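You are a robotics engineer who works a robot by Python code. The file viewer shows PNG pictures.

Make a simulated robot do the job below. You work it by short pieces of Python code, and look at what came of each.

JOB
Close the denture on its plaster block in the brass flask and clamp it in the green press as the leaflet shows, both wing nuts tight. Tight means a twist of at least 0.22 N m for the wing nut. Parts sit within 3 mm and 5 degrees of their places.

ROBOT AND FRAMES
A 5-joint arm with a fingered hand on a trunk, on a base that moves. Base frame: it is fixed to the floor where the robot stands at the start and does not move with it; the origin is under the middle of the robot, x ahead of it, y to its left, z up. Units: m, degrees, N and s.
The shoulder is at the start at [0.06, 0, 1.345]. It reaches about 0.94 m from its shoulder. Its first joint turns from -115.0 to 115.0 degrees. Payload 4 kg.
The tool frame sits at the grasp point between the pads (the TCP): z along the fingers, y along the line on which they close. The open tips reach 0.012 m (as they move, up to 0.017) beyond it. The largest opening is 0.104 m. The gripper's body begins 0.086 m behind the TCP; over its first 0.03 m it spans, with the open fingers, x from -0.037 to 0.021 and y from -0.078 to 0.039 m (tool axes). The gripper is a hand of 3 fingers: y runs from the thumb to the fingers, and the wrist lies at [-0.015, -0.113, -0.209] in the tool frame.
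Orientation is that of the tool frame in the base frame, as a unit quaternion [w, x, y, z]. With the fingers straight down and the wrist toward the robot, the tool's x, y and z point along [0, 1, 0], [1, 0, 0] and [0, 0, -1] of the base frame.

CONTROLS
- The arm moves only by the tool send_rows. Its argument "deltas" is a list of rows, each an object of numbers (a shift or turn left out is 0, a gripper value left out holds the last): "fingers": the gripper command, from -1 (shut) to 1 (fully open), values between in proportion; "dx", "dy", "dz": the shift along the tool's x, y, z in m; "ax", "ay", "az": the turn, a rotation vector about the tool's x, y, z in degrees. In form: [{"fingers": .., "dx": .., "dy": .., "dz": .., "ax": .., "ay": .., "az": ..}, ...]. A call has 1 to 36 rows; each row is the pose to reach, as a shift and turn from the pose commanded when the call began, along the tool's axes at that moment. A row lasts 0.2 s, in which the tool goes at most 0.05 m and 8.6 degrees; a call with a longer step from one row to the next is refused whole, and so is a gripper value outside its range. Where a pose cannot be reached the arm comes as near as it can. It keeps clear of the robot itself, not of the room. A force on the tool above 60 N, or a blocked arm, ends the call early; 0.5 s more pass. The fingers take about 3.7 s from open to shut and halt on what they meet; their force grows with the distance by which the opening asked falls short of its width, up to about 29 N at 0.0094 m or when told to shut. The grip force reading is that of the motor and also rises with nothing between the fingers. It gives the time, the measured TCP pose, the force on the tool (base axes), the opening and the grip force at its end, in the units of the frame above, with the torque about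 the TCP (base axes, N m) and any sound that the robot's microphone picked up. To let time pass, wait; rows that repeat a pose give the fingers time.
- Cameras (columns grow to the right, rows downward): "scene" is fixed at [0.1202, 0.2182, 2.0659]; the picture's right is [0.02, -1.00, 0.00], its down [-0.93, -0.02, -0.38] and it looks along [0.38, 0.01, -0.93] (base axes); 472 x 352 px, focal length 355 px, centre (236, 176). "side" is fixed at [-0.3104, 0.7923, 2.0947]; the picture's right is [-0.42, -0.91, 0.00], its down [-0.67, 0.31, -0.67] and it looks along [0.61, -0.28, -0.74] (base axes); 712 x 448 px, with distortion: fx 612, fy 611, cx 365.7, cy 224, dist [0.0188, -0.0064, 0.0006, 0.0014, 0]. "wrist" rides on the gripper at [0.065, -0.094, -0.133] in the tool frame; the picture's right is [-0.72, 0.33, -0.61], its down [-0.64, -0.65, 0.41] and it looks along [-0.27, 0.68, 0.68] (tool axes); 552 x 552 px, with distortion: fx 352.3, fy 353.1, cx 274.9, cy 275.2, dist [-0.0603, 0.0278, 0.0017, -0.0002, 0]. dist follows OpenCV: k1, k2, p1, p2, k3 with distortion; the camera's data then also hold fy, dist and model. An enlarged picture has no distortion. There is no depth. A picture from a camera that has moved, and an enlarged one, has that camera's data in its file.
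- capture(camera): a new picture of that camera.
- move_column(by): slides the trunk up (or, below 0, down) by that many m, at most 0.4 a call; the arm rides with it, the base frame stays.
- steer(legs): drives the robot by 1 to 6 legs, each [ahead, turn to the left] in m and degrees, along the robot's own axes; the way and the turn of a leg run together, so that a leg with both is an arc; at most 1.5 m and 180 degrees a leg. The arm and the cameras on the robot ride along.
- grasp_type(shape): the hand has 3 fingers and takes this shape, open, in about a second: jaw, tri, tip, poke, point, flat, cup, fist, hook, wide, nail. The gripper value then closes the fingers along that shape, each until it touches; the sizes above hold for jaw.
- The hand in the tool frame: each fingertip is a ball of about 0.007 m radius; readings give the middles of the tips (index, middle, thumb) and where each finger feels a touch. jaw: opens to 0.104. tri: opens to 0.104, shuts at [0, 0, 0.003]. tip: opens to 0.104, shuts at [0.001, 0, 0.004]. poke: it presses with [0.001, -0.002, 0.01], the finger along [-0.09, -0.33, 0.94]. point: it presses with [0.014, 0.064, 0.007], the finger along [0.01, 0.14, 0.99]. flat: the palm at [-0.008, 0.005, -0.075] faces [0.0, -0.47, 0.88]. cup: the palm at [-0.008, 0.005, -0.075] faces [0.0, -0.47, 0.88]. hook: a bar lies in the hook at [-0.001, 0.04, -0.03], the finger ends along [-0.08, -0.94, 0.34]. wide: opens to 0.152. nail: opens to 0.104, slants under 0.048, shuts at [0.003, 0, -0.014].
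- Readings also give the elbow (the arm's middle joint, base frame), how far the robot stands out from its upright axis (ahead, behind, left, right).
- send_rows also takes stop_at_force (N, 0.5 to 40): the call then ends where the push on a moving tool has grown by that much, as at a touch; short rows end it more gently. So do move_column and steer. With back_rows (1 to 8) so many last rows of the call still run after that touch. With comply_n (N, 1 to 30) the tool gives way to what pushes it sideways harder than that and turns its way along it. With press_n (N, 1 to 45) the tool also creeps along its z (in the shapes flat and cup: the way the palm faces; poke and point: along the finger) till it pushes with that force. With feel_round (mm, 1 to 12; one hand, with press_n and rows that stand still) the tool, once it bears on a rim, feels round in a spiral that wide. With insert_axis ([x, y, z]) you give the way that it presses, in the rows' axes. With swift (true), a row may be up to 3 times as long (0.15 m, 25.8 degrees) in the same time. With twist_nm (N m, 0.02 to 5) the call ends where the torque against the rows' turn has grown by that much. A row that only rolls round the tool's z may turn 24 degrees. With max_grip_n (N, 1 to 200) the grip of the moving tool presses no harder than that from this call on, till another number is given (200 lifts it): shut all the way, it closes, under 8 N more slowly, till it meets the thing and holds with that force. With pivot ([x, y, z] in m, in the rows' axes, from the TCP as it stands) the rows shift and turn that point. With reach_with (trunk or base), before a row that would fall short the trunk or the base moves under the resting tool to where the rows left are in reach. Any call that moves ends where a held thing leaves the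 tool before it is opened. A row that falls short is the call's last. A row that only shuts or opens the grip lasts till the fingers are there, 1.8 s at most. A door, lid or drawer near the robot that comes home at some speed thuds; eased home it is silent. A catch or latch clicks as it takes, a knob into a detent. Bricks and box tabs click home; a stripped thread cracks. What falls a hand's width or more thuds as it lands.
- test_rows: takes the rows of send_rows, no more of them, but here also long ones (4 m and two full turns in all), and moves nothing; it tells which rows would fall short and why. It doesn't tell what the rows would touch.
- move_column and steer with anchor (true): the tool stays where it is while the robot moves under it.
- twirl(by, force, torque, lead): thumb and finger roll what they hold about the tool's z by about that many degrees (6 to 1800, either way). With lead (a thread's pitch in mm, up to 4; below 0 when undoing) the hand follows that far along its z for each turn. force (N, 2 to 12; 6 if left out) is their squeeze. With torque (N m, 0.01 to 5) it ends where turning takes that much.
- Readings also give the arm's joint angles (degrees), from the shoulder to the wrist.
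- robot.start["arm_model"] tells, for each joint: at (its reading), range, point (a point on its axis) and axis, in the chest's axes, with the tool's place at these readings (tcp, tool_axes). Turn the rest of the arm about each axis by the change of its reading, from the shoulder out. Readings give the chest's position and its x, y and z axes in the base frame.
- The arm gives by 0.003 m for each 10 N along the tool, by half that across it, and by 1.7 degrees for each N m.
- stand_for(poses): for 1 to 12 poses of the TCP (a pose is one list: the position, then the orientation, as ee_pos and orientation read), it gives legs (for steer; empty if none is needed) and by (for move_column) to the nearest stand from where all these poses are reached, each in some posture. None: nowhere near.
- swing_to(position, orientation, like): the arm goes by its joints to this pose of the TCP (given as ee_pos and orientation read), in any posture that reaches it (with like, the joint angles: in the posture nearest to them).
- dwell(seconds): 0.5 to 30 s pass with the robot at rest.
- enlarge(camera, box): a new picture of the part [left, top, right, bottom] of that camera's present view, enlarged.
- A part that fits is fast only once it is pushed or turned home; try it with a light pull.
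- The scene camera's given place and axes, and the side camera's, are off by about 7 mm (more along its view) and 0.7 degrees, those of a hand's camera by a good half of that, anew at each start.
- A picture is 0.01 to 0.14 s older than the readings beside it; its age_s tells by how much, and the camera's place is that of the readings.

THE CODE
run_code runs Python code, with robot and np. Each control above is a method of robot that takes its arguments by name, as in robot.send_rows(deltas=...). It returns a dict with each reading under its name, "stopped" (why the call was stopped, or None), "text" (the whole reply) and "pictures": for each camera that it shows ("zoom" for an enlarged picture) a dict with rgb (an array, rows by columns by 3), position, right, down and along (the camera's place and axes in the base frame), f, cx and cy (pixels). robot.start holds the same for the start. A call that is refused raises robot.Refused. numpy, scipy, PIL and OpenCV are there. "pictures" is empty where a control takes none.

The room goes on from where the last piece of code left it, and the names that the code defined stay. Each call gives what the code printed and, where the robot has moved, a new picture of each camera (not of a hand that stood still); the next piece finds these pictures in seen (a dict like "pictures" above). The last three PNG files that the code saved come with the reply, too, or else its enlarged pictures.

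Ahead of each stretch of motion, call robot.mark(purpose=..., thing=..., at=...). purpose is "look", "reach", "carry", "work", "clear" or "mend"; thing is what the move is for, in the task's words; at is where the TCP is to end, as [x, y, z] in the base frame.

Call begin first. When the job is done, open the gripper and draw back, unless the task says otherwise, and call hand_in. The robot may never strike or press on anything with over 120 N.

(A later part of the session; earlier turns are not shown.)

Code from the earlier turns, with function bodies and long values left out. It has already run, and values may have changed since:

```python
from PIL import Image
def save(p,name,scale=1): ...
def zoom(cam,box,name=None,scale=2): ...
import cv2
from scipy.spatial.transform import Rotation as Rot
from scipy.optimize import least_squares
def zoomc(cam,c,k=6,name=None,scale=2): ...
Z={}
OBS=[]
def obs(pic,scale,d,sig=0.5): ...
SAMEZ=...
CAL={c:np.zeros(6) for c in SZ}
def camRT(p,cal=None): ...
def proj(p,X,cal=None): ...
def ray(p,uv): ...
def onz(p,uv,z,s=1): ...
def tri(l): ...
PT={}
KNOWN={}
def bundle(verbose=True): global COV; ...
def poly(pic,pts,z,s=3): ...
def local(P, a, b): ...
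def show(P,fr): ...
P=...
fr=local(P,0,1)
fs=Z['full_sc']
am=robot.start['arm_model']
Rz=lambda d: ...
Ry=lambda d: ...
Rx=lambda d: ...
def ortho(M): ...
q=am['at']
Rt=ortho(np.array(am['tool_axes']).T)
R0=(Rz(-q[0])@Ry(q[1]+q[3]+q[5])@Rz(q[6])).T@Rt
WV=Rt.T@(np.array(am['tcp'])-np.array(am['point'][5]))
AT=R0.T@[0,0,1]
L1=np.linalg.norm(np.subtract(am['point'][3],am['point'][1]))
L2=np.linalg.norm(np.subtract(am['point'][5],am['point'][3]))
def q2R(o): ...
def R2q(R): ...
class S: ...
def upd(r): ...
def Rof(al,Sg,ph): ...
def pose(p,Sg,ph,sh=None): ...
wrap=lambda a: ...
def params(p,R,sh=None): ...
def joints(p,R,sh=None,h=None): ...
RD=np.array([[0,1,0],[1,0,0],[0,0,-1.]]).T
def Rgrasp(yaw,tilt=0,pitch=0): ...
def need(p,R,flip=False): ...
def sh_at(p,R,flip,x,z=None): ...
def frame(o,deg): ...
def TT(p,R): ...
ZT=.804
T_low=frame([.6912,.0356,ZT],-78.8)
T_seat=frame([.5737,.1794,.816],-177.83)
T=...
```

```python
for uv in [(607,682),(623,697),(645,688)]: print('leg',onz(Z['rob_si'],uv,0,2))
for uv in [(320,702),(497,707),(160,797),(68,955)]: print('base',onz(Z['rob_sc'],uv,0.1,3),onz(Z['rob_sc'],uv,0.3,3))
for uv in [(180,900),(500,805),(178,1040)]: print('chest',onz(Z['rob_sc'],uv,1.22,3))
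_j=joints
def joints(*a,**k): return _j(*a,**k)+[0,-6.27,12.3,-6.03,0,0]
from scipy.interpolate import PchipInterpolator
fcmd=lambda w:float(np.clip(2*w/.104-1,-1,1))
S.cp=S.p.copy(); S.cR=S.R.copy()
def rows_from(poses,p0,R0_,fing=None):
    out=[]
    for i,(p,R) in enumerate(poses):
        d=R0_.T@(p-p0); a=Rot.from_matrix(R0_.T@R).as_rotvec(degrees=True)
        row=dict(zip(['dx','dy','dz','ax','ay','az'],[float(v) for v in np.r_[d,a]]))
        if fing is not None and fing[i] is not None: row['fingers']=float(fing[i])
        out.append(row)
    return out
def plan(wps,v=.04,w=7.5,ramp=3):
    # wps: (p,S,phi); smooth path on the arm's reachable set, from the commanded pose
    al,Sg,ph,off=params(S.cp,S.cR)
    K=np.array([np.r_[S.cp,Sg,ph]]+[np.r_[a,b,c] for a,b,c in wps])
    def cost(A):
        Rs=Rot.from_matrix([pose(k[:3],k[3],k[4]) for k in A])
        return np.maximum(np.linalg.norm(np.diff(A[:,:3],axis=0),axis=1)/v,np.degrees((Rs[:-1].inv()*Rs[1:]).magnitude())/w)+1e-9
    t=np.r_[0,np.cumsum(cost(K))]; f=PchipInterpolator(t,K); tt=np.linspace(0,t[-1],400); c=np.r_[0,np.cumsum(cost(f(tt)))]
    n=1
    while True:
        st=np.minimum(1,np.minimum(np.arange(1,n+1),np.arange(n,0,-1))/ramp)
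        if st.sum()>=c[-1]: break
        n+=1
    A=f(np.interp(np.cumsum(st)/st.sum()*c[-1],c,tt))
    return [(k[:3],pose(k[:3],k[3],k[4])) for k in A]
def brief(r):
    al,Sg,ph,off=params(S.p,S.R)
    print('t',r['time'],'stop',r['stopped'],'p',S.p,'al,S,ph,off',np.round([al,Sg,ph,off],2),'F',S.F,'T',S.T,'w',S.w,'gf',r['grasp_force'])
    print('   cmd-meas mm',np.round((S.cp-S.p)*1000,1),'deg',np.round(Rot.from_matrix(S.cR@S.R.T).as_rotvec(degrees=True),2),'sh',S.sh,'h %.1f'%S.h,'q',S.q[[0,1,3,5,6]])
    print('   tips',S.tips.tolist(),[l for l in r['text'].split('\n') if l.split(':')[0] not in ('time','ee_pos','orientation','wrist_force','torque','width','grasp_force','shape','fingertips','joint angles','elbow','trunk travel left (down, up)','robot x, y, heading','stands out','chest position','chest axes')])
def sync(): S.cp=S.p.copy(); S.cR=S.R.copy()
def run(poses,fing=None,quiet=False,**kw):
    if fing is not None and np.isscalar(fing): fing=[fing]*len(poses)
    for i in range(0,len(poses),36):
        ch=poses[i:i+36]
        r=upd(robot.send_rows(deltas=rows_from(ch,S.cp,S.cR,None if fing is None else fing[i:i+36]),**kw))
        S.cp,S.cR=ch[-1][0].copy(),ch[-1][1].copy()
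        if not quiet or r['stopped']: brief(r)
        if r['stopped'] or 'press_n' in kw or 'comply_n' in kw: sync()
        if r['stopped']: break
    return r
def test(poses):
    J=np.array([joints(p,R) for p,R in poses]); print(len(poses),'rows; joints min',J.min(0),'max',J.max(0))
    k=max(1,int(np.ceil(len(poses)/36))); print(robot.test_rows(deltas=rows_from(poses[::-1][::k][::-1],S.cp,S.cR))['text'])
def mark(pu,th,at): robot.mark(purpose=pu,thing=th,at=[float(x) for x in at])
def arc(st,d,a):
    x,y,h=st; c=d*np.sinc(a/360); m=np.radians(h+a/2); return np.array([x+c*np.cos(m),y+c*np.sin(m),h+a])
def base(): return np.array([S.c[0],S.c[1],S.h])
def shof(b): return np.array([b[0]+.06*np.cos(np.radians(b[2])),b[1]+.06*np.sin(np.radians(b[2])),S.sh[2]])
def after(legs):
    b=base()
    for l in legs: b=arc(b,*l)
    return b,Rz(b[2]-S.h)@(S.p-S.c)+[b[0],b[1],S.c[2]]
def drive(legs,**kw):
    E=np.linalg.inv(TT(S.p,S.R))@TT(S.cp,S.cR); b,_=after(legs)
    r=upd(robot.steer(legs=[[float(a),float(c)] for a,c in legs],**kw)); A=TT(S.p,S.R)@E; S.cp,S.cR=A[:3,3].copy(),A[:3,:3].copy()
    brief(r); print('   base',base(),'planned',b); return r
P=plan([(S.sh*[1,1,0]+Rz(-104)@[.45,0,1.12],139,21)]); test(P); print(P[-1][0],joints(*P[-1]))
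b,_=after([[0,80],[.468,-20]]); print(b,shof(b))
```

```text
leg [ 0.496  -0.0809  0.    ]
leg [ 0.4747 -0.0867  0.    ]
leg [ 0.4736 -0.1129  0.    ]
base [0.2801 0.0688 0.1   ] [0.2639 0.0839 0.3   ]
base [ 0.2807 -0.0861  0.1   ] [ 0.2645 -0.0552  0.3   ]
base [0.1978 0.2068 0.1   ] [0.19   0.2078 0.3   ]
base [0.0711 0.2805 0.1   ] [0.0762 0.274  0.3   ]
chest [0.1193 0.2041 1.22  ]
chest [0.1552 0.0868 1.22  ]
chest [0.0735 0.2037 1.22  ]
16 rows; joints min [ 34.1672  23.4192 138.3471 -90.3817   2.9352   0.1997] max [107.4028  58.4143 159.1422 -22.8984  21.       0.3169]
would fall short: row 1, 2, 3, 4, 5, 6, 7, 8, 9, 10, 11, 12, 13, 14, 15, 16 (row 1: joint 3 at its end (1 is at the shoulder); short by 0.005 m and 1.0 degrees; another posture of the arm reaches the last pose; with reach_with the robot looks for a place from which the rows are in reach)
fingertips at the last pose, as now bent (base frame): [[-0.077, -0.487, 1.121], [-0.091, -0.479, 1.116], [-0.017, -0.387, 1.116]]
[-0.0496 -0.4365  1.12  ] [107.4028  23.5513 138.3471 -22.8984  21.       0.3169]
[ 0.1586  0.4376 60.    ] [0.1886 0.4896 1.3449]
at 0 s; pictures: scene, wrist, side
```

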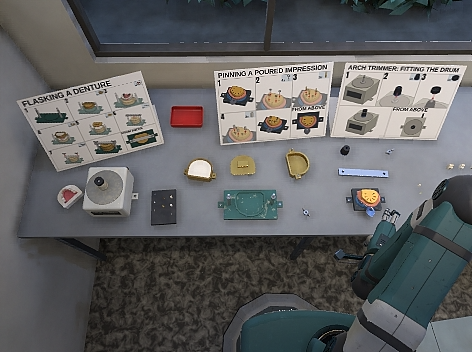

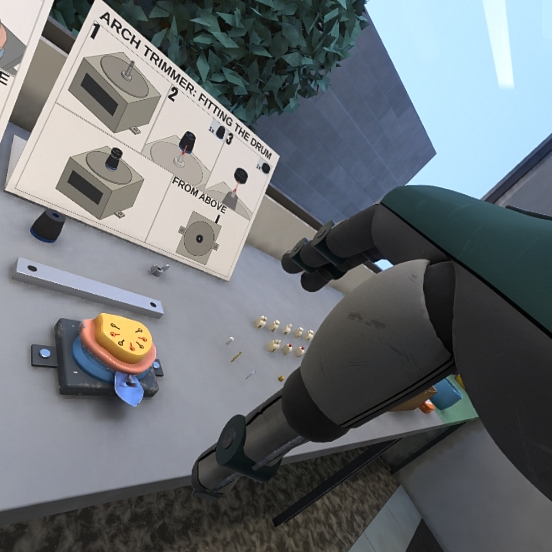

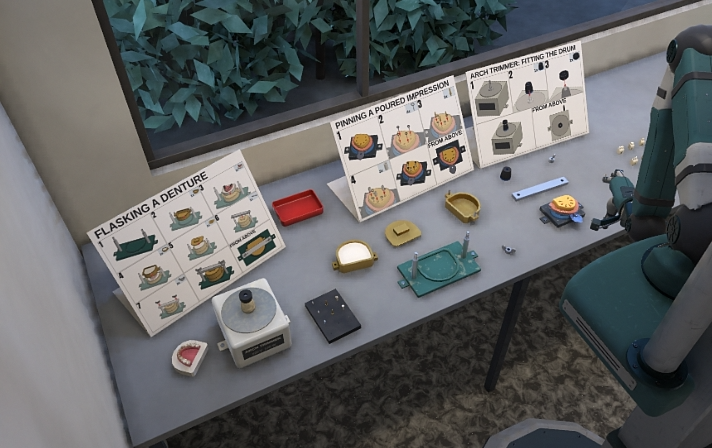

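```python
legs=[[0,80],[.470,-20]]
mark('reach','lower half of the brass flask',after(legs)[1])
r=drive(legs); print(r['text'])
```

```text
t 6.5 stop None p [0.5447 0.6901 1.0215] al,S,ph,off [ 26.95 114.37   2.62  -0.4 ] F [ 0.1 -0.8  0. ] T [-0.01  0.   -0.01] w 0.1037 gf 0.2
   cmd-meas mm [ 0. -0.  0.] deg [ 0.  0. -0.] sh [0.1999 0.4979 1.3446] h 59.2 q [ 32.5  58.9 146.1 -90.7   2.5]
   tips [[0.0062, 0.0582, 0.0032], [-0.0114, 0.0584, 0.0033], [0.0001, -0.0587, 0.002]] []
   base [ 0.1692  0.4464 59.1699] planned [ 0.1592  0.4395 60.    ]
time: 6.5
ee_pos: [0.5447, 0.6901, 1.0215]
orientation: [0.116, 0.521, 0.817, 0.219]
wrist_force: [0.1, -0.8, 0.0]
torque: [-0.01, 0.0, -0.01]
width: 0.1037
grasp_force: 0.2
shape: jaw
fingertips: [[0.0062, 0.0582, 0.0032], [-0.0114, 0.0584, 0.0033], [0.0001, -0.0587, 0.002]]
joint angles: [32.5, 58.9, 0.0, 146.1, 0.0, -90.7, 2.5]
elbow: [0.4777, 0.6363, 1.4877]
trunk travel left (down, up): [-0.858, 0.132]
robot x, y, heading: [0.169, 0.4475, 59.1]
stands out: [0.46, 0.286, 0.326, 0.326]
chest position: [0.1692, 0.4464, 1.3446]
chest axes: [[0.5125, 0.8587, -0.0006], [-0.8587, 0.5125, 0.0], [0.0002, 0.0005, 1.0]]
at 6 s; pictures: scene, wrist, side
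```

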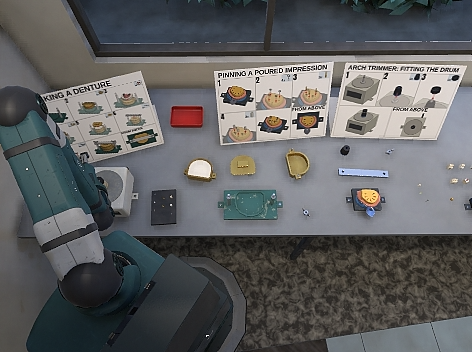

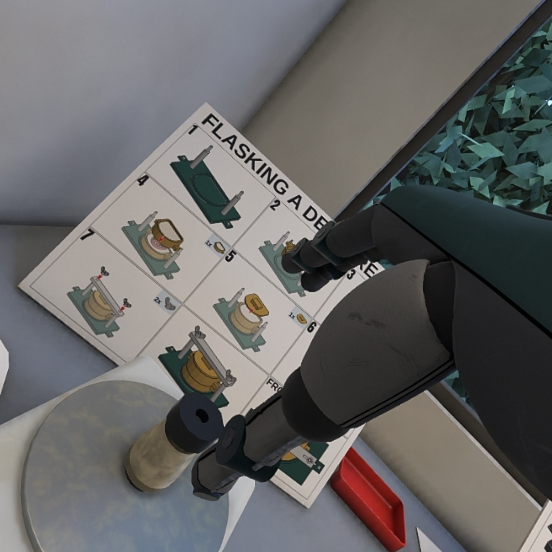

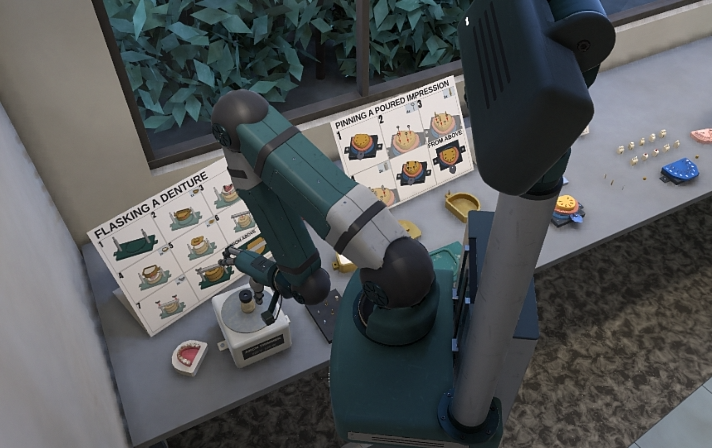

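```python
def Rfk(r):
    q=r['joint angles']; return ortho(np.array(r['chest axes']).T)@Rof(-q[0],q[1]+q[3]+q[5],q[6])
def chk(r,p):
    Rc=ortho(np.c_[p['right'],p['down'],p['along']])
    for n,R in (('read',q2R(r['orientation'])),('fk',Rfk(r))):
        print(n,Rot.from_matrix(R.T@Rc).as_rotvec(degrees=True),R.T@(p['position']-np.array(r['ee_pos'])))
chk(robot.start,robot.start['pictures']['wrist']); chk(S.r,seen['wrist'])
r=robot.capture(camera='wrist'); print(r['text']); chk(S.r,r['pictures']['wrist'])
Z['w1']=zoomc('wrist',(175,300),1.55,'a.png',2.5)
Z['w1b']=zoomc('wrist',(60,320),4,'b.png',2)
```

```text
read [-38.7211  48.0222 134.4759] [ 0.0664 -0.095  -0.1338]
fk [-38.711   48.1359 134.4991] [ 0.0664 -0.0951 -0.1337]
read [-38.7455  47.9216 134.37  ] [ 0.0638 -0.0945 -0.1323]
fk [-38.8925  47.815  134.4147] [ 0.0642 -0.0943 -0.1322]
taken
read [-38.7455  47.9216 134.37  ] [ 0.0638 -0.0945 -0.1323]
fk [-38.8925  47.815  134.4147] [ 0.0642 -0.0943 -0.1322]
at 6 s; pictures: a.png, b.png
```

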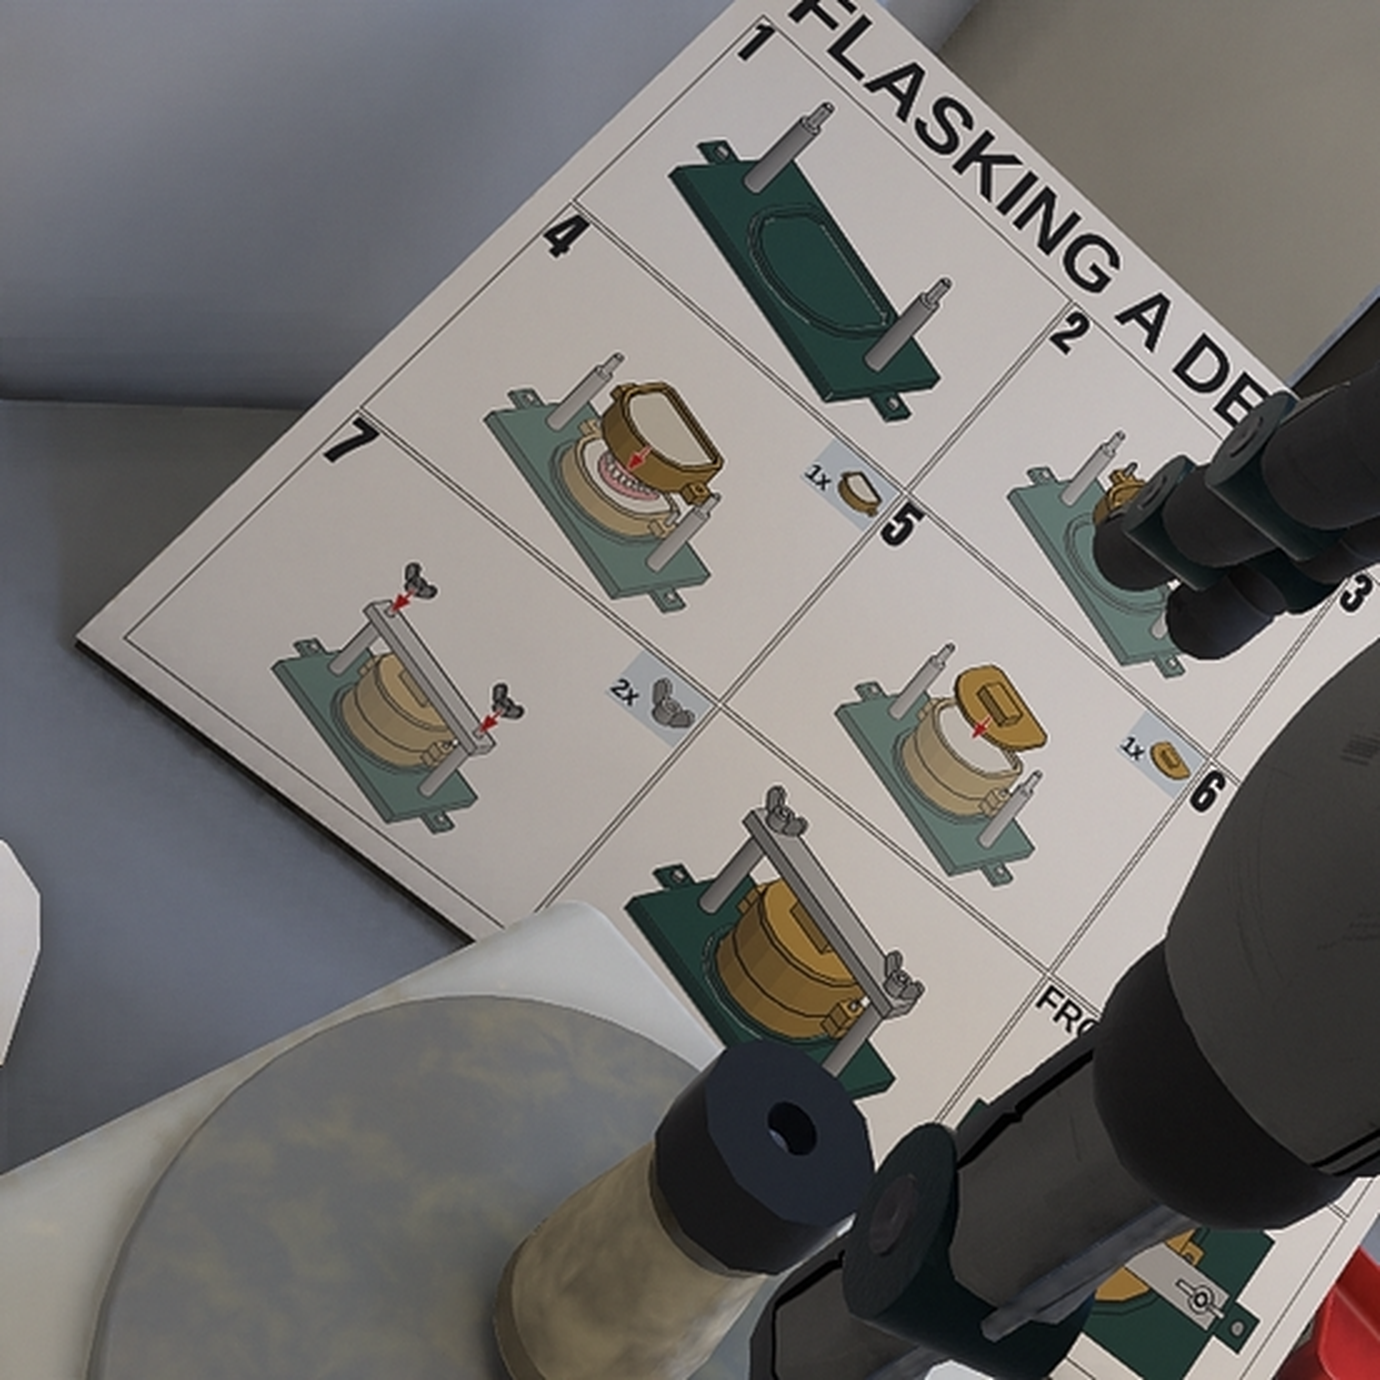

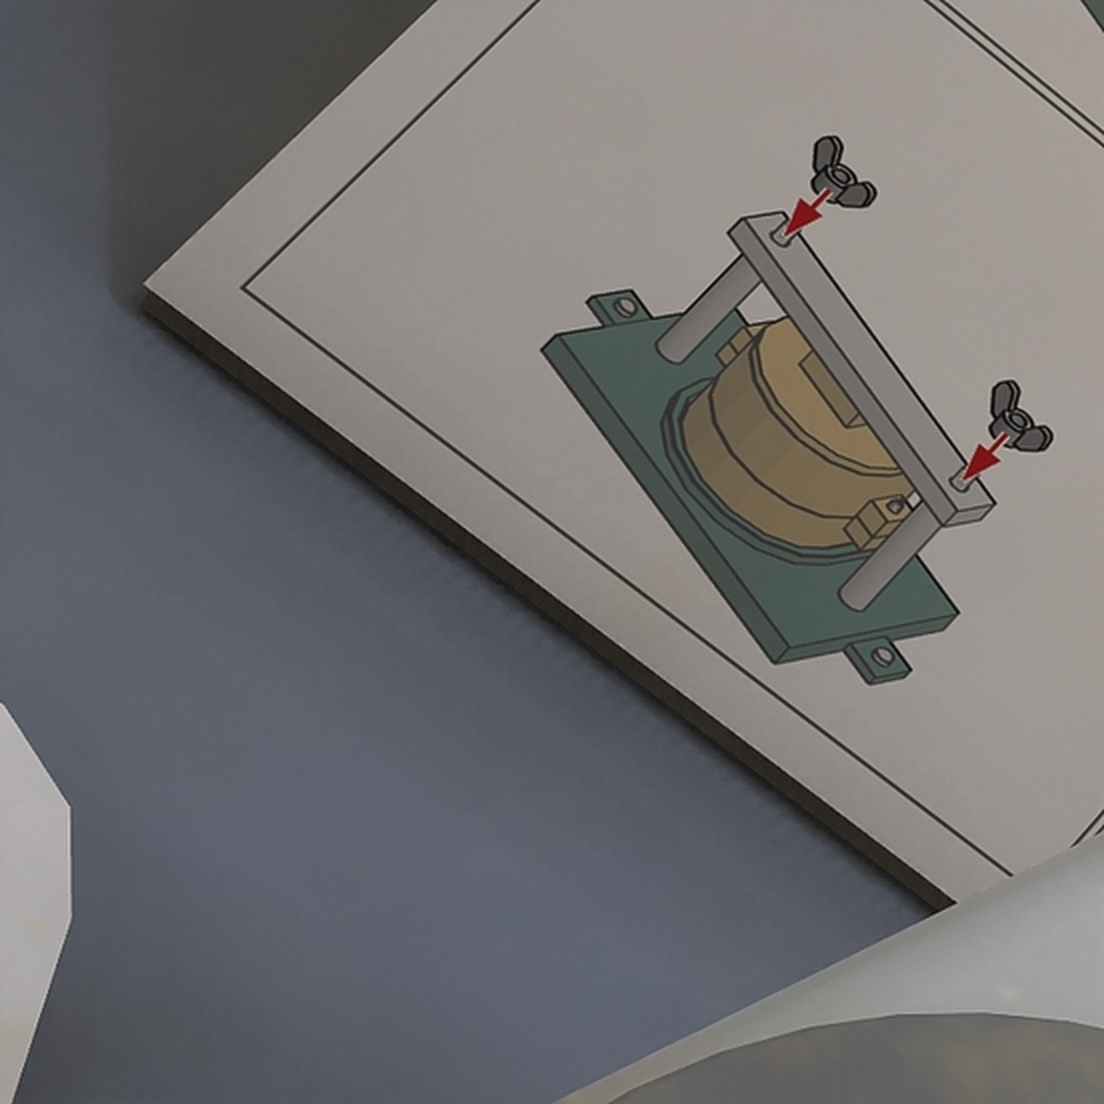

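```python
obs('w1b',2,dict(leaf1=(144,287),leaf1i=(243,288)),0.8)
obs('w1',2.5,dict(trimk=(793,1128))); obs('den_sc',3,dict(trimk=(1187,324)))
def fk(r):
    q=np.array(r['joint angles'])-am['at']; p=np.array(am['tcp']); R=Rt.copy()
    for i in [6,5,3,1,0]:
        a=np.array(am['axis'][i]); M=Rot.from_rotvec(a/np.linalg.norm(a)*q[i],degrees=True).as_matrix(); o=np.array(am['point'][i]); p=o+M@(p-o); R=M@R
    C=ortho(np.array(r['chest axes']).T); return np.array(r['chest position'])+C@p,C@R
LOG=[(robot.start,robot.start['pictures']['wrist']),(S.r,seen['wrist'])]
def Sph(tilt,pitch=0,flip=False):
    R=Rgrasp(0,tilt,pitch); W,al=need(np.zeros(3),R,flip); sh=W-Rz(al)@[.5,0,0]
    _,Sg,ph,_=params(np.zeros(3),R,sh); return Sg,ph
def yawof(R): return np.degrees(np.arctan2(R[1,1],R[0,1]))
pg=(T_low@[.039,0,.028,1])[:3]; Sg,ph=Sph(13); print(pg,Sg,ph,yawof(pose(pg,Sg,ph))+78.8,joints(pg,pose(pg,Sg,ph)))
P=plan([([.60,.52,1.03],120,6),([.66,.2,1.01],133,15),(pg+[0,0,.075],Sg,ph)],v=.048); test(P)
print(np.array([p for p,R in P]))
```

```text
[ 0.6988 -0.0027  0.832 ] 141.0990035332628 20.992709671486118 14.913334219565897 [106.4361  92.2309  51.0221  -2.154   20.9927   0.6585]
18 rows; joints min [ 34.7109  47.3864  64.6429 -90.1452   2.8622   0.2655] max [106.4361  79.1944 147.6399  -2.7383  20.9927   0.6264]
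would fall short: row 2, 3, 4, 5 (row 2: joint 3 at its end (1 is at the shoulder); short by 0.011 m and 2.0 degrees; another posture of the arm reaches the last pose; with reach_with the robot looks for a place from which the rows are in reach)
fingertips at the last pose, as now bent (base frame): [[0.731, -0.052, 0.905], [0.717, -0.06, 0.9], [0.674, 0.05, 0.905]]
[[ 0.5501  0.6757  1.0228]
 [ 0.5606  0.6471  1.0251]
 [ 0.5754  0.6044  1.0278]
 [ 0.5889  0.5612  1.0295]
 [ 0.6007  0.5171  1.03  ]
 [ 0.611   0.4719  1.0295]
 [ 0.6202  0.4265  1.0281]
 [ 0.6285  0.3809  1.0259]
 [ 0.6364  0.3353  1.023 ]
 [ 0.6441  0.2897  1.0194]
 [ 0.652   0.2442  1.015 ]
 [ 0.6602  0.1989  1.0099]
 [ 0.6686  0.1546  0.9994]
 [ 0.6766  0.1126  0.9815]
 [ 0.6843  0.0728  0.9589]
 [ 0.6916  0.0346  0.9336]
 [ 0.6964  0.0097  0.9159]
 [ 0.6988 -0.0027  0.907 ]]
at 6 s; pictures: scene, wrist, side
```

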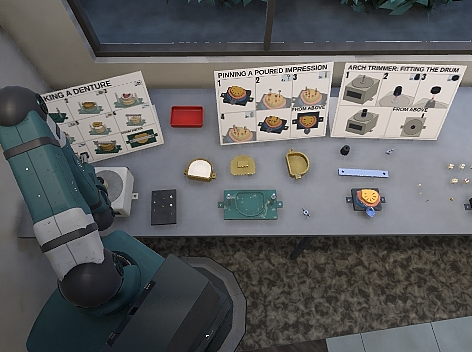

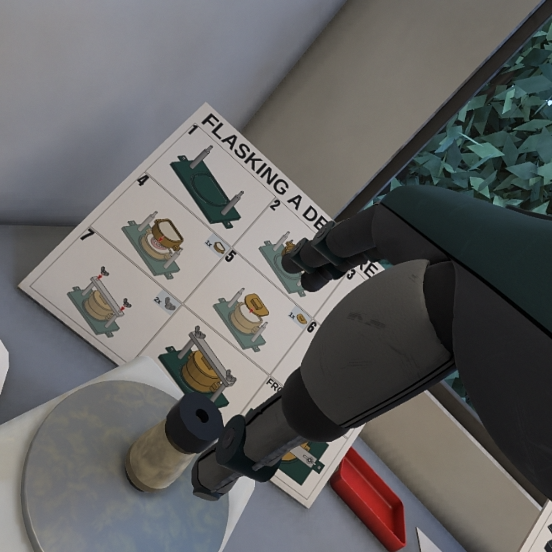

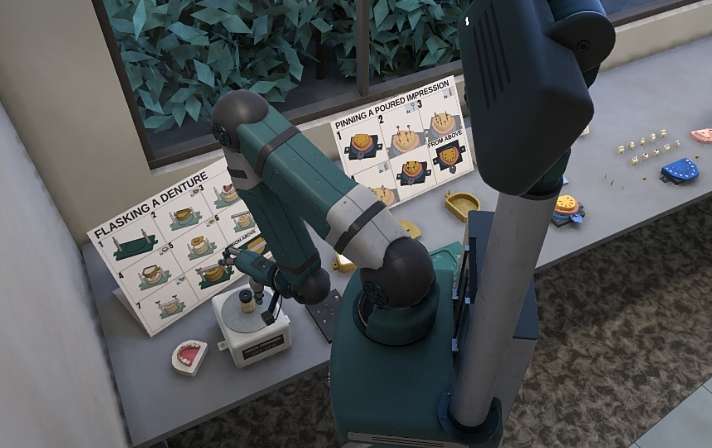

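```python
S.cp,S.cR=fk(S.r)
P=plan([([.635,.55,1.03],121,6),([.675,.2,1.0],133,15),(pg+[0,0,.075],Sg,ph)],v=.048); test(P)
J=np.array([joints(*x) for x in P])
if J[:,2].max()<146.3:
    mark('reach','lower half of the brass flask',pg); run(P)
    LOG.append((S.r,robot.capture(camera='wrist')['pictures']['wrist']))
    for r,p in LOG:
        pf,Rf=fk(r); Rc=ortho(np.c_[p['right'],p['down'],p['along']])
        print('ee-fk',(r['ee_pos']-pf)*1000,'cam in fk',Rf.T@(p['position']-pf),Rot.from_matrix(Rf.T@Rc).as_rotvec(degrees=True)); chk(r,p)
    Z['w2']=zoomc('wrist',(200,330),1.35,'a.png',2.5)
```

```text
18 rows; joints min [ 34.7112  47.8315  64.6429 -88.7922   2.7677   0.2753] max [106.4361  79.1944 145.8988  -2.7383  20.9927   0.6264]
every row is in reach
fingertips at the last pose, as now bent (base frame): [[0.73, -0.052, 0.905], [0.715, -0.06, 0.9], [0.673, 0.05, 0.905]]
t 10.6 stop None p [ 0.6977 -0.0043  0.907 ] al,S,ph,off [-47.42 141.37  21.05   0.1 ] F [ 0.6 -0.5  0.6] T [0.03 0.02 0.02] w 0.1037 gf 0.0
   cmd-meas mm [1.1 1.6 0. ] deg [-0.28 -0.1   0.13] sh [0.2003 0.4969 1.3448] h 59.1 q [106.5  79.3  64.3  -2.3  21.1]
   tips [[0.0062, 0.0582, 0.0032], [-0.0114, 0.0584, 0.0033], [0.0001, -0.0587, 0.002]] ["joints allow a turn about the tool's z of: [0.0, 0.0]"]
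ee-fk [ 1.5703 -1.408  -0.2807] cam in fk [ 0.066  -0.0934 -0.1325] [-38.711   48.1359 134.4991]
read [-38.7211  48.0222 134.4759] [ 0.0664 -0.095  -0.1338]
fk [-38.711   48.1359 134.4991] [ 0.0664 -0.0951 -0.1337]
ee-fk [ 0.0073  0.5694 -0.6985] cam in fk [ 0.0647 -0.0944 -0.1315] [-38.8925  47.815  134.4147]
read [-38.7455  47.9216 134.37  ] [ 0.0638 -0.0945 -0.1323]
fk [-38.8925  47.815  134.4147] [ 0.0642 -0.0943 -0.1322]
ee-fk [-0.8371  0.4877  0.0183] cam in fk [ 0.0652 -0.0952 -0.1323] [-38.809   47.8468 134.4018]
read [-38.8945  47.9304 134.3886] [ 0.0658 -0.0946 -0.132 ]
fk [-38.8078  47.8466 134.4015] [ 0.0657 -0.0944 -0.1321]
at 11 s; pictures: scene, wrist, side, a.png
```

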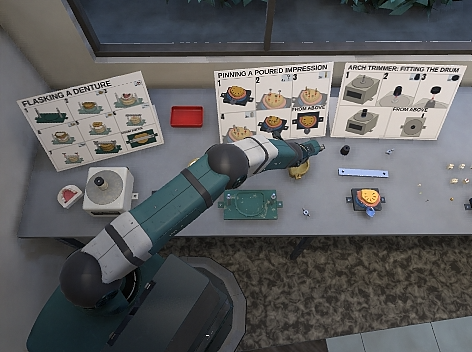

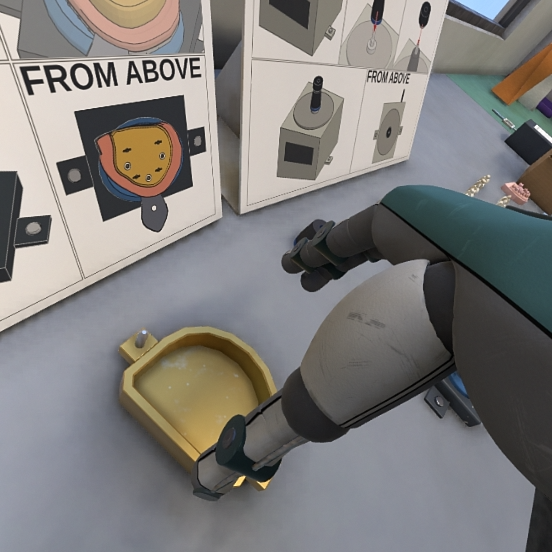

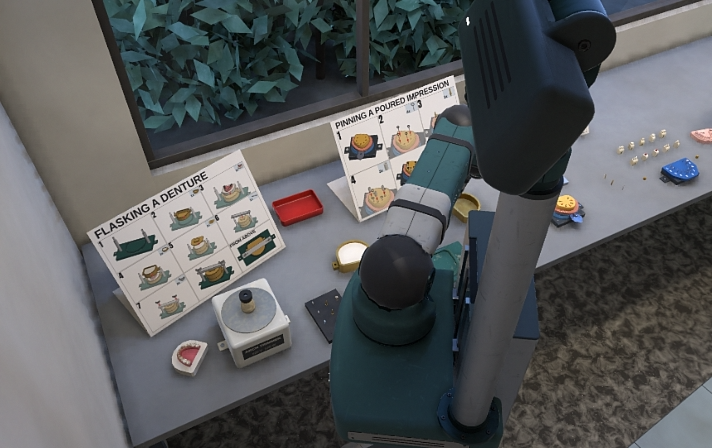

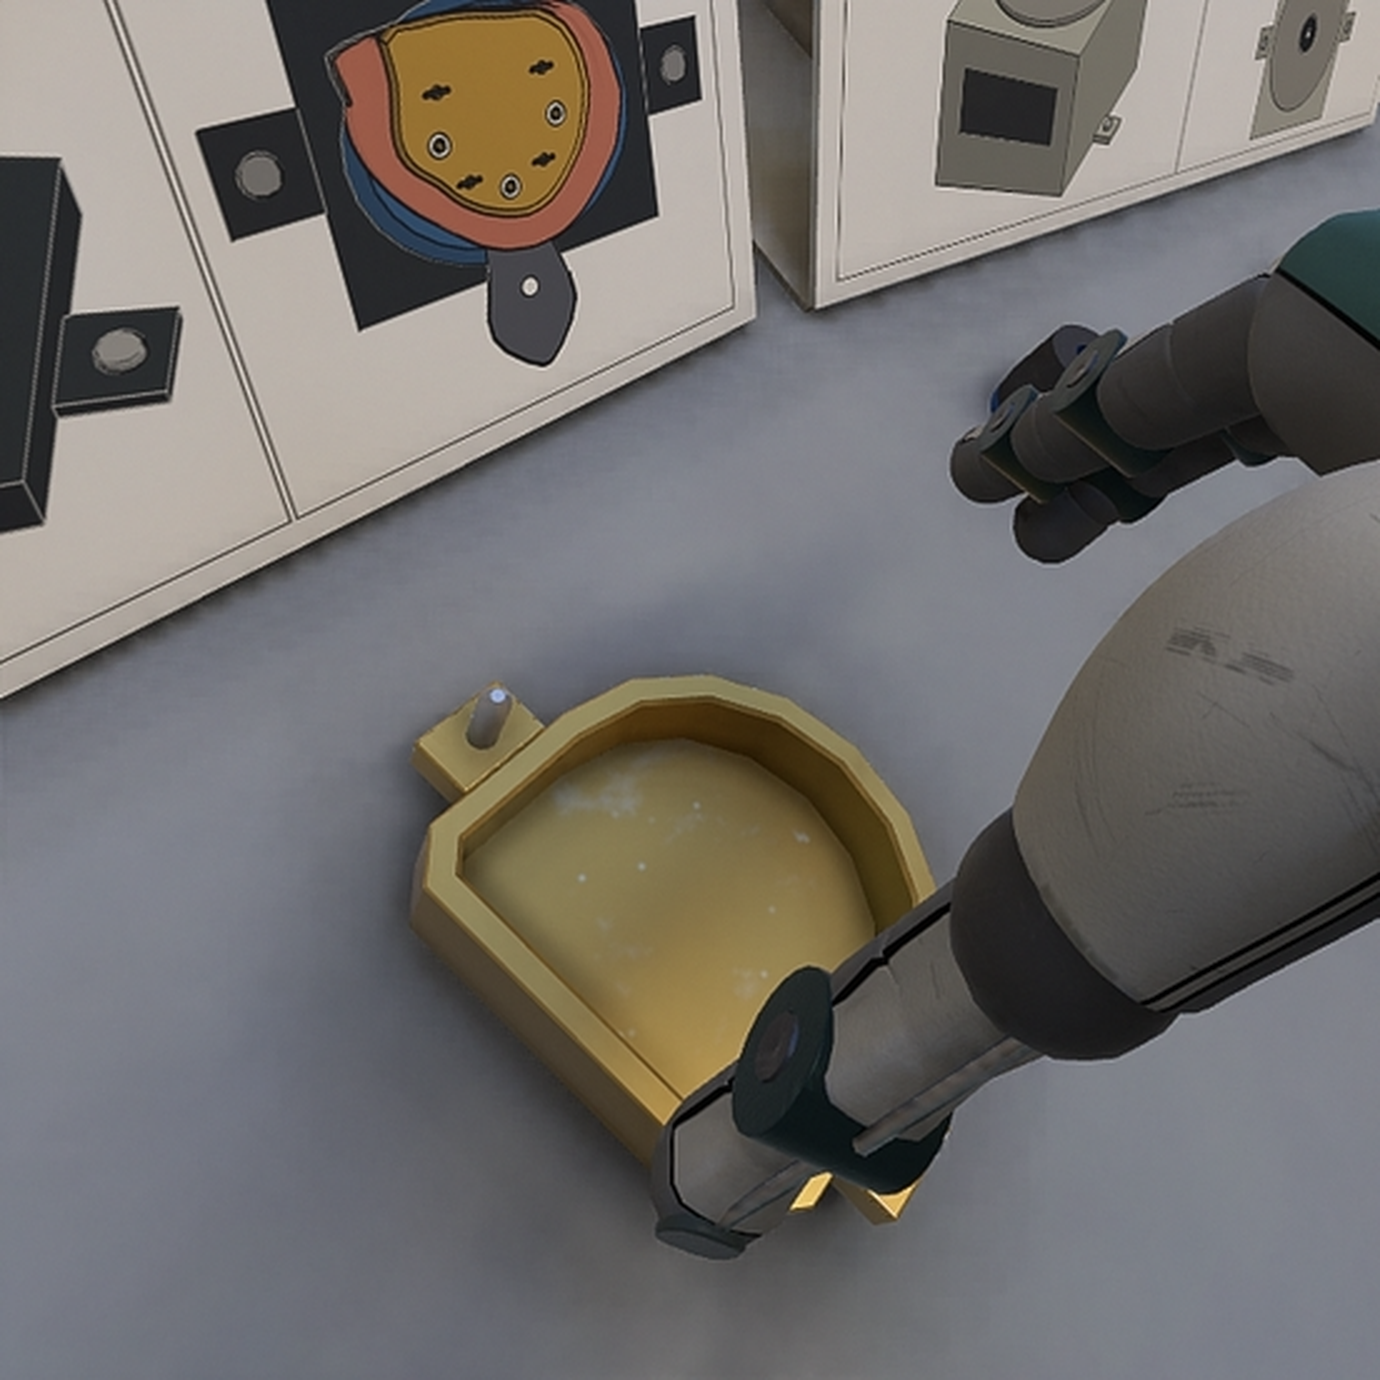

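```python
obs('w2',2.5,dict(pinF=(497.5,695),f1=(582,878),f2=(642,866.5),f3=(697,805.5),f4=(772.5,910),f5=(764,974),lo_c=(424,889),leaf3=(755,316),leaf3i=(733,306),leaf4=(813,307),leaf4i=(838,280),leaf5=(294,520),leaf6=(1176,174)))
obs('low_sc',3,dict(leaf3=(1215,42),leaf3i=(1180,19),leaf4=(1313,59),leaf4i=(1359,33),leaf5=(582,71)))
obs('low_si',2,dict(leaf5=(398,177),drum=(1241,-8)) if False else dict(leaf5=(398,177)))
obs('bar_si',2,dict(leaf4=(5,232),leaf4i=(30,200),leaf6=(615,8)))
obs('bar_w',2,dict(leaf6=(734,221)))
SAMEZ[9]=['leaf1','leaf2','leaf3','leaf4']
import inspect
CAMT=np.array([.0652,-.0943,-.1326]); CAMR=Rot.from_rotvec([-38.80,47.94,134.42],degrees=True).as_matrix()
def fuse(r,p):
    pf,Rf=fk(r); Rc=ortho(np.c_[p['right'],p['down'],p['along']])@CAMR.T
    R=ortho(Rf+Rc+q2R(r['orientation'])); return (pf+np.array(r['ee_pos'])+p['position']-R@CAMT)/3,R
def setw(p,r):
    t,R=fuse(r,p); p['tool']=TT(t,R); p['raw']=p['position']; p['position']=t+R@CAMT; p['_R']=R@CAMR; return p
setw(Z['bar_w'],LOG[0][0]); setw(Z['w1'],LOG[1][0]); setw(Z['w1b'],LOG[1][0]); setw(Z['w2'],LOG[2][0])
def wz(c,k,name=None,scale=2.5): return setw(zoomc('wrist',c,k,name,scale),S.r)
from scipy.sparse import lil_matrix
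WOFF={}
def bundle(verbose=True):
    by={}
    for o in OBS: by.setdefault(o[0],[]).append(o)
    names=sorted(n for n,v in by.items() if len({tuple(Z[q[1]]['position']) for q in v})>1)
    idx={n:i for i,n in enumerate(names)}
    X0=np.array([PT[n] if n in PT else tri([(Z[o[1]],o[2]) for o in by[n]]) for n in names])
    G={k:[o for o in OBS if o[1]==k and o[0] in idx] for k in sorted({o[1] for o in OBS})}
    G={k:(np.array([idx[o[0]] for o in v]),np.array([o[2] for o in v]),np.array([o[3] for o in v]),[o[0] for o in v]) for k,v in G.items() if v}
    cams=['scene','side','wrist']
    wp=list(dict.fromkeys(tuple(Z[k]['position']) for k in G if Z[k]['cam']=='wrist')); nw=len(wp)
    sg=np.r_[[.005,.005,.008],[.008]*3,[.005,.005,.008],[.008]*3,[.003,.003,.004],[.005]*3]
    def f(x,det=False):
        cal={c:x[6*i:6*i+6] for i,c in enumerate(cams)}; W=x[18:18+6*nw].reshape(-1,6); X=x[18+6*nw:].reshape(-1,3)
        r=[x[:18]/sg,(W/np.r_[[.0005]*3,[.0015]*3]).ravel()]
        for k,(ii,uv,s,nn) in G.items():
            c=cal
            if Z[k]['cam']=='wrist': c={'wrist':cal['wrist']+W[wp.index(tuple(Z[k]['position']))]}
            e=proj(Z[k],X[ii],c)-uv; r.append((e/s[:,None]).ravel())
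            if det and (np.abs(e).max()>1.0): print(k,'rms %.2f'%np.sqrt((e**2).mean()),[(n,np.round(q,1)) for n,q in zip(nn,e) if np.abs(q).max()>1.0])
        for g in SAMEZ:
            z=np.array([X[idx[n],2] for n in g if n in idx])
            if len(z)>1: r.append((z-z.mean())/.0003)
        for n,(v,s) in KNOWN.items():
            if n in idx: r.append((X[idx[n]]-v)/s)
        return np.concatenate(r)
    s=least_squares(f,np.r_[np.concatenate([CAL[c] for c in cams]),np.zeros(6*nw),X0.ravel()],x_scale=0.001,method='lm')
    s=least_squares(f,s.x,x_scale=0.001,loss='soft_l1',f_scale=2.0,max_nfev=10)
    for i,c in enumerate(cams): CAL[c]=s.x[6*i:6*i+6]
    sd=np.sqrt(np.diag(np.linalg.inv(s.jac.T@s.jac)))
    for n in names: PT[n]=s.x[18+6*nw:].reshape(-1,3)[idx[n]]
    for i,k in enumerate(wp): WOFF[k]=s.x[18+6*i:24+6*i]
    if verbose:
        f(s.x,True); print(CAL); print('W',s.x[18:18+6*nw].reshape(-1,6)); print('sd postL',sd[18+6*nw:].reshape(-1,3)[idx['postL']],'sd wrist',sd[12:18])
PT0={k:v.copy() for k,v in PT.items()}
bundle()
for n in ['postL','postR','pinF','pinN','lo_ab','s1','de_b','holeL','barL','nut2']: print(n,PT[n],(PT[n]-PT0[n])*1000)
```

```text
{'scene': array([ 0.0032,  0.002 ,  0.0054,  0.0099, -0.0027, -0.005 ]), 'side': array([-0.0014,  0.0024,  0.0001,  0.0088,  0.0054, -0.0001]), 'wrist': array([ 0.0015, -0.0009,  0.0027, -0.0026,  0.0023,  0.0011])}
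W [[ 0.0002 -0.0001 -0.0001  0.0006  0.0002 -0.0005]
 [ 0.      0.     -0.     -0.      0.      0.0001]
 [-0.0002  0.0001  0.0001 -0.0008 -0.0001  0.0005]]
sd postL [0.0014 0.0012 0.0026] sd wrist [0.0024 0.0012 0.0015 0.0022 0.0021 0.0018]
postL [0.5315 0.2533 0.9151] [ 0.7485 -2.6178  0.3424]
postR [0.5372 0.0974 0.9152] [ 0.4717 -2.5338  0.3146]
pinF [0.7503 0.0182 0.8481] [ 0.6564 -3.1103  0.2102]
pinN [ 0.6427 -0.0028  0.8481] [ 0.4794 -2.806   0.2307]
lo_ab [0.6461 0.0154 0.8049] [ 0.3752 -2.6887  0.5987]
s1 [0.5594 0.1741 0.8162] [ 0.7729 -2.6577  0.3548]
de_b [0.4981 0.8472 0.8236] [ 1.8519 -3.0784  0.7177]
holeL [0.6578 0.4231 0.816 ] [ 1.0826 -2.9867  0.6463]
barL [ 0.6737 -0.1768  0.8163] [ 0.4145 -3.0158 -0.0787]
nut2 [ 0.7655 -0.3675  0.8146] [ 0.2671 -3.3442 -0.2974]
at 11 s; pictures: none, as the robot has not moved
```

```python
def pj(p,X):
    c=CAL
    if p['cam']=='wrist' and tuple(p['position']) in WOFF: c={'wrist':CAL['wrist']+WOFF[tuple(p['position'])]}
    return proj(p,X,c)
def draw(p,name,scale=2.5,lines=(),pts=(),balls=(),gamma=1):
    im=np.array(Image.fromarray(p['rgb']).resize((int(p['rgb'].shape[1]*scale),int(p['rgb'].shape[0]*scale)),Image.LANCZOS))
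    if gamma!=1: im=(255*(im/255.)**gamma).astype(np.uint8)
    I=lambda uv:np.round((uv*scale-.5)*16).astype(np.int32)
    cols=[(255,0,0),(0,255,0),(0,128,255),(255,0,255),(255,255,0),(0,255,255)]
    for i,L in enumerate(lines): cv2.polylines(im,[I(pj(p,np.array(L)))],True,cols[i%6],1,cv2.LINE_AA,4)
    for X in pts: cv2.circle(im,tuple(int(v) for v in I(pj(p,X))),4*16,(255,0,0),1,cv2.LINE_AA,4)
    for X,rad in balls:
        d=X-camRT(p)[1]; d/=np.linalg.norm(d); u=np.cross(d,[1,0,0]); u/=np.linalg.norm(u); v=np.cross(d,u); a=np.linspace(0,2*np.pi,40)[:,None]
        cv2.polylines(im,[I(proj(p,X+rad*(np.cos(a)*u+np.sin(a)*v)))],True,(0,255,0),1,cv2.LINE_AA,4)
    Image.fromarray(im).save(name)
ap=lambda T,X:np.asarray(X)@T[:3,:3].T+T[:3,3]
def px(cam,X):
    p={'scene':Z['full_sc'],'side':Z['full_si']}.get(cam) or dict(robot.capture(camera='wrist')['pictures']['wrist'],cam='wrist'); return proj(p,X)
Tt=Z['w2']['tool']; B=[(x,.007) for x in ap(Tt,S.tips)]
Z['t1']=wz((305,265),6); draw(Z['t1'],'a.png',2,balls=B,gamma=.6)
Z['t2']=wz((215,470),5); draw(Z['t2'],'b.png',2,balls=B,gamma=.6)
Z['t3']=zoomc('scene',px('scene',Tt[:3,3]),6); draw(Z['t3'],'c.png',3,balls=B,gamma=.7)
```

```text
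at 11 s; pictures: a.png, b.png, c.png
```

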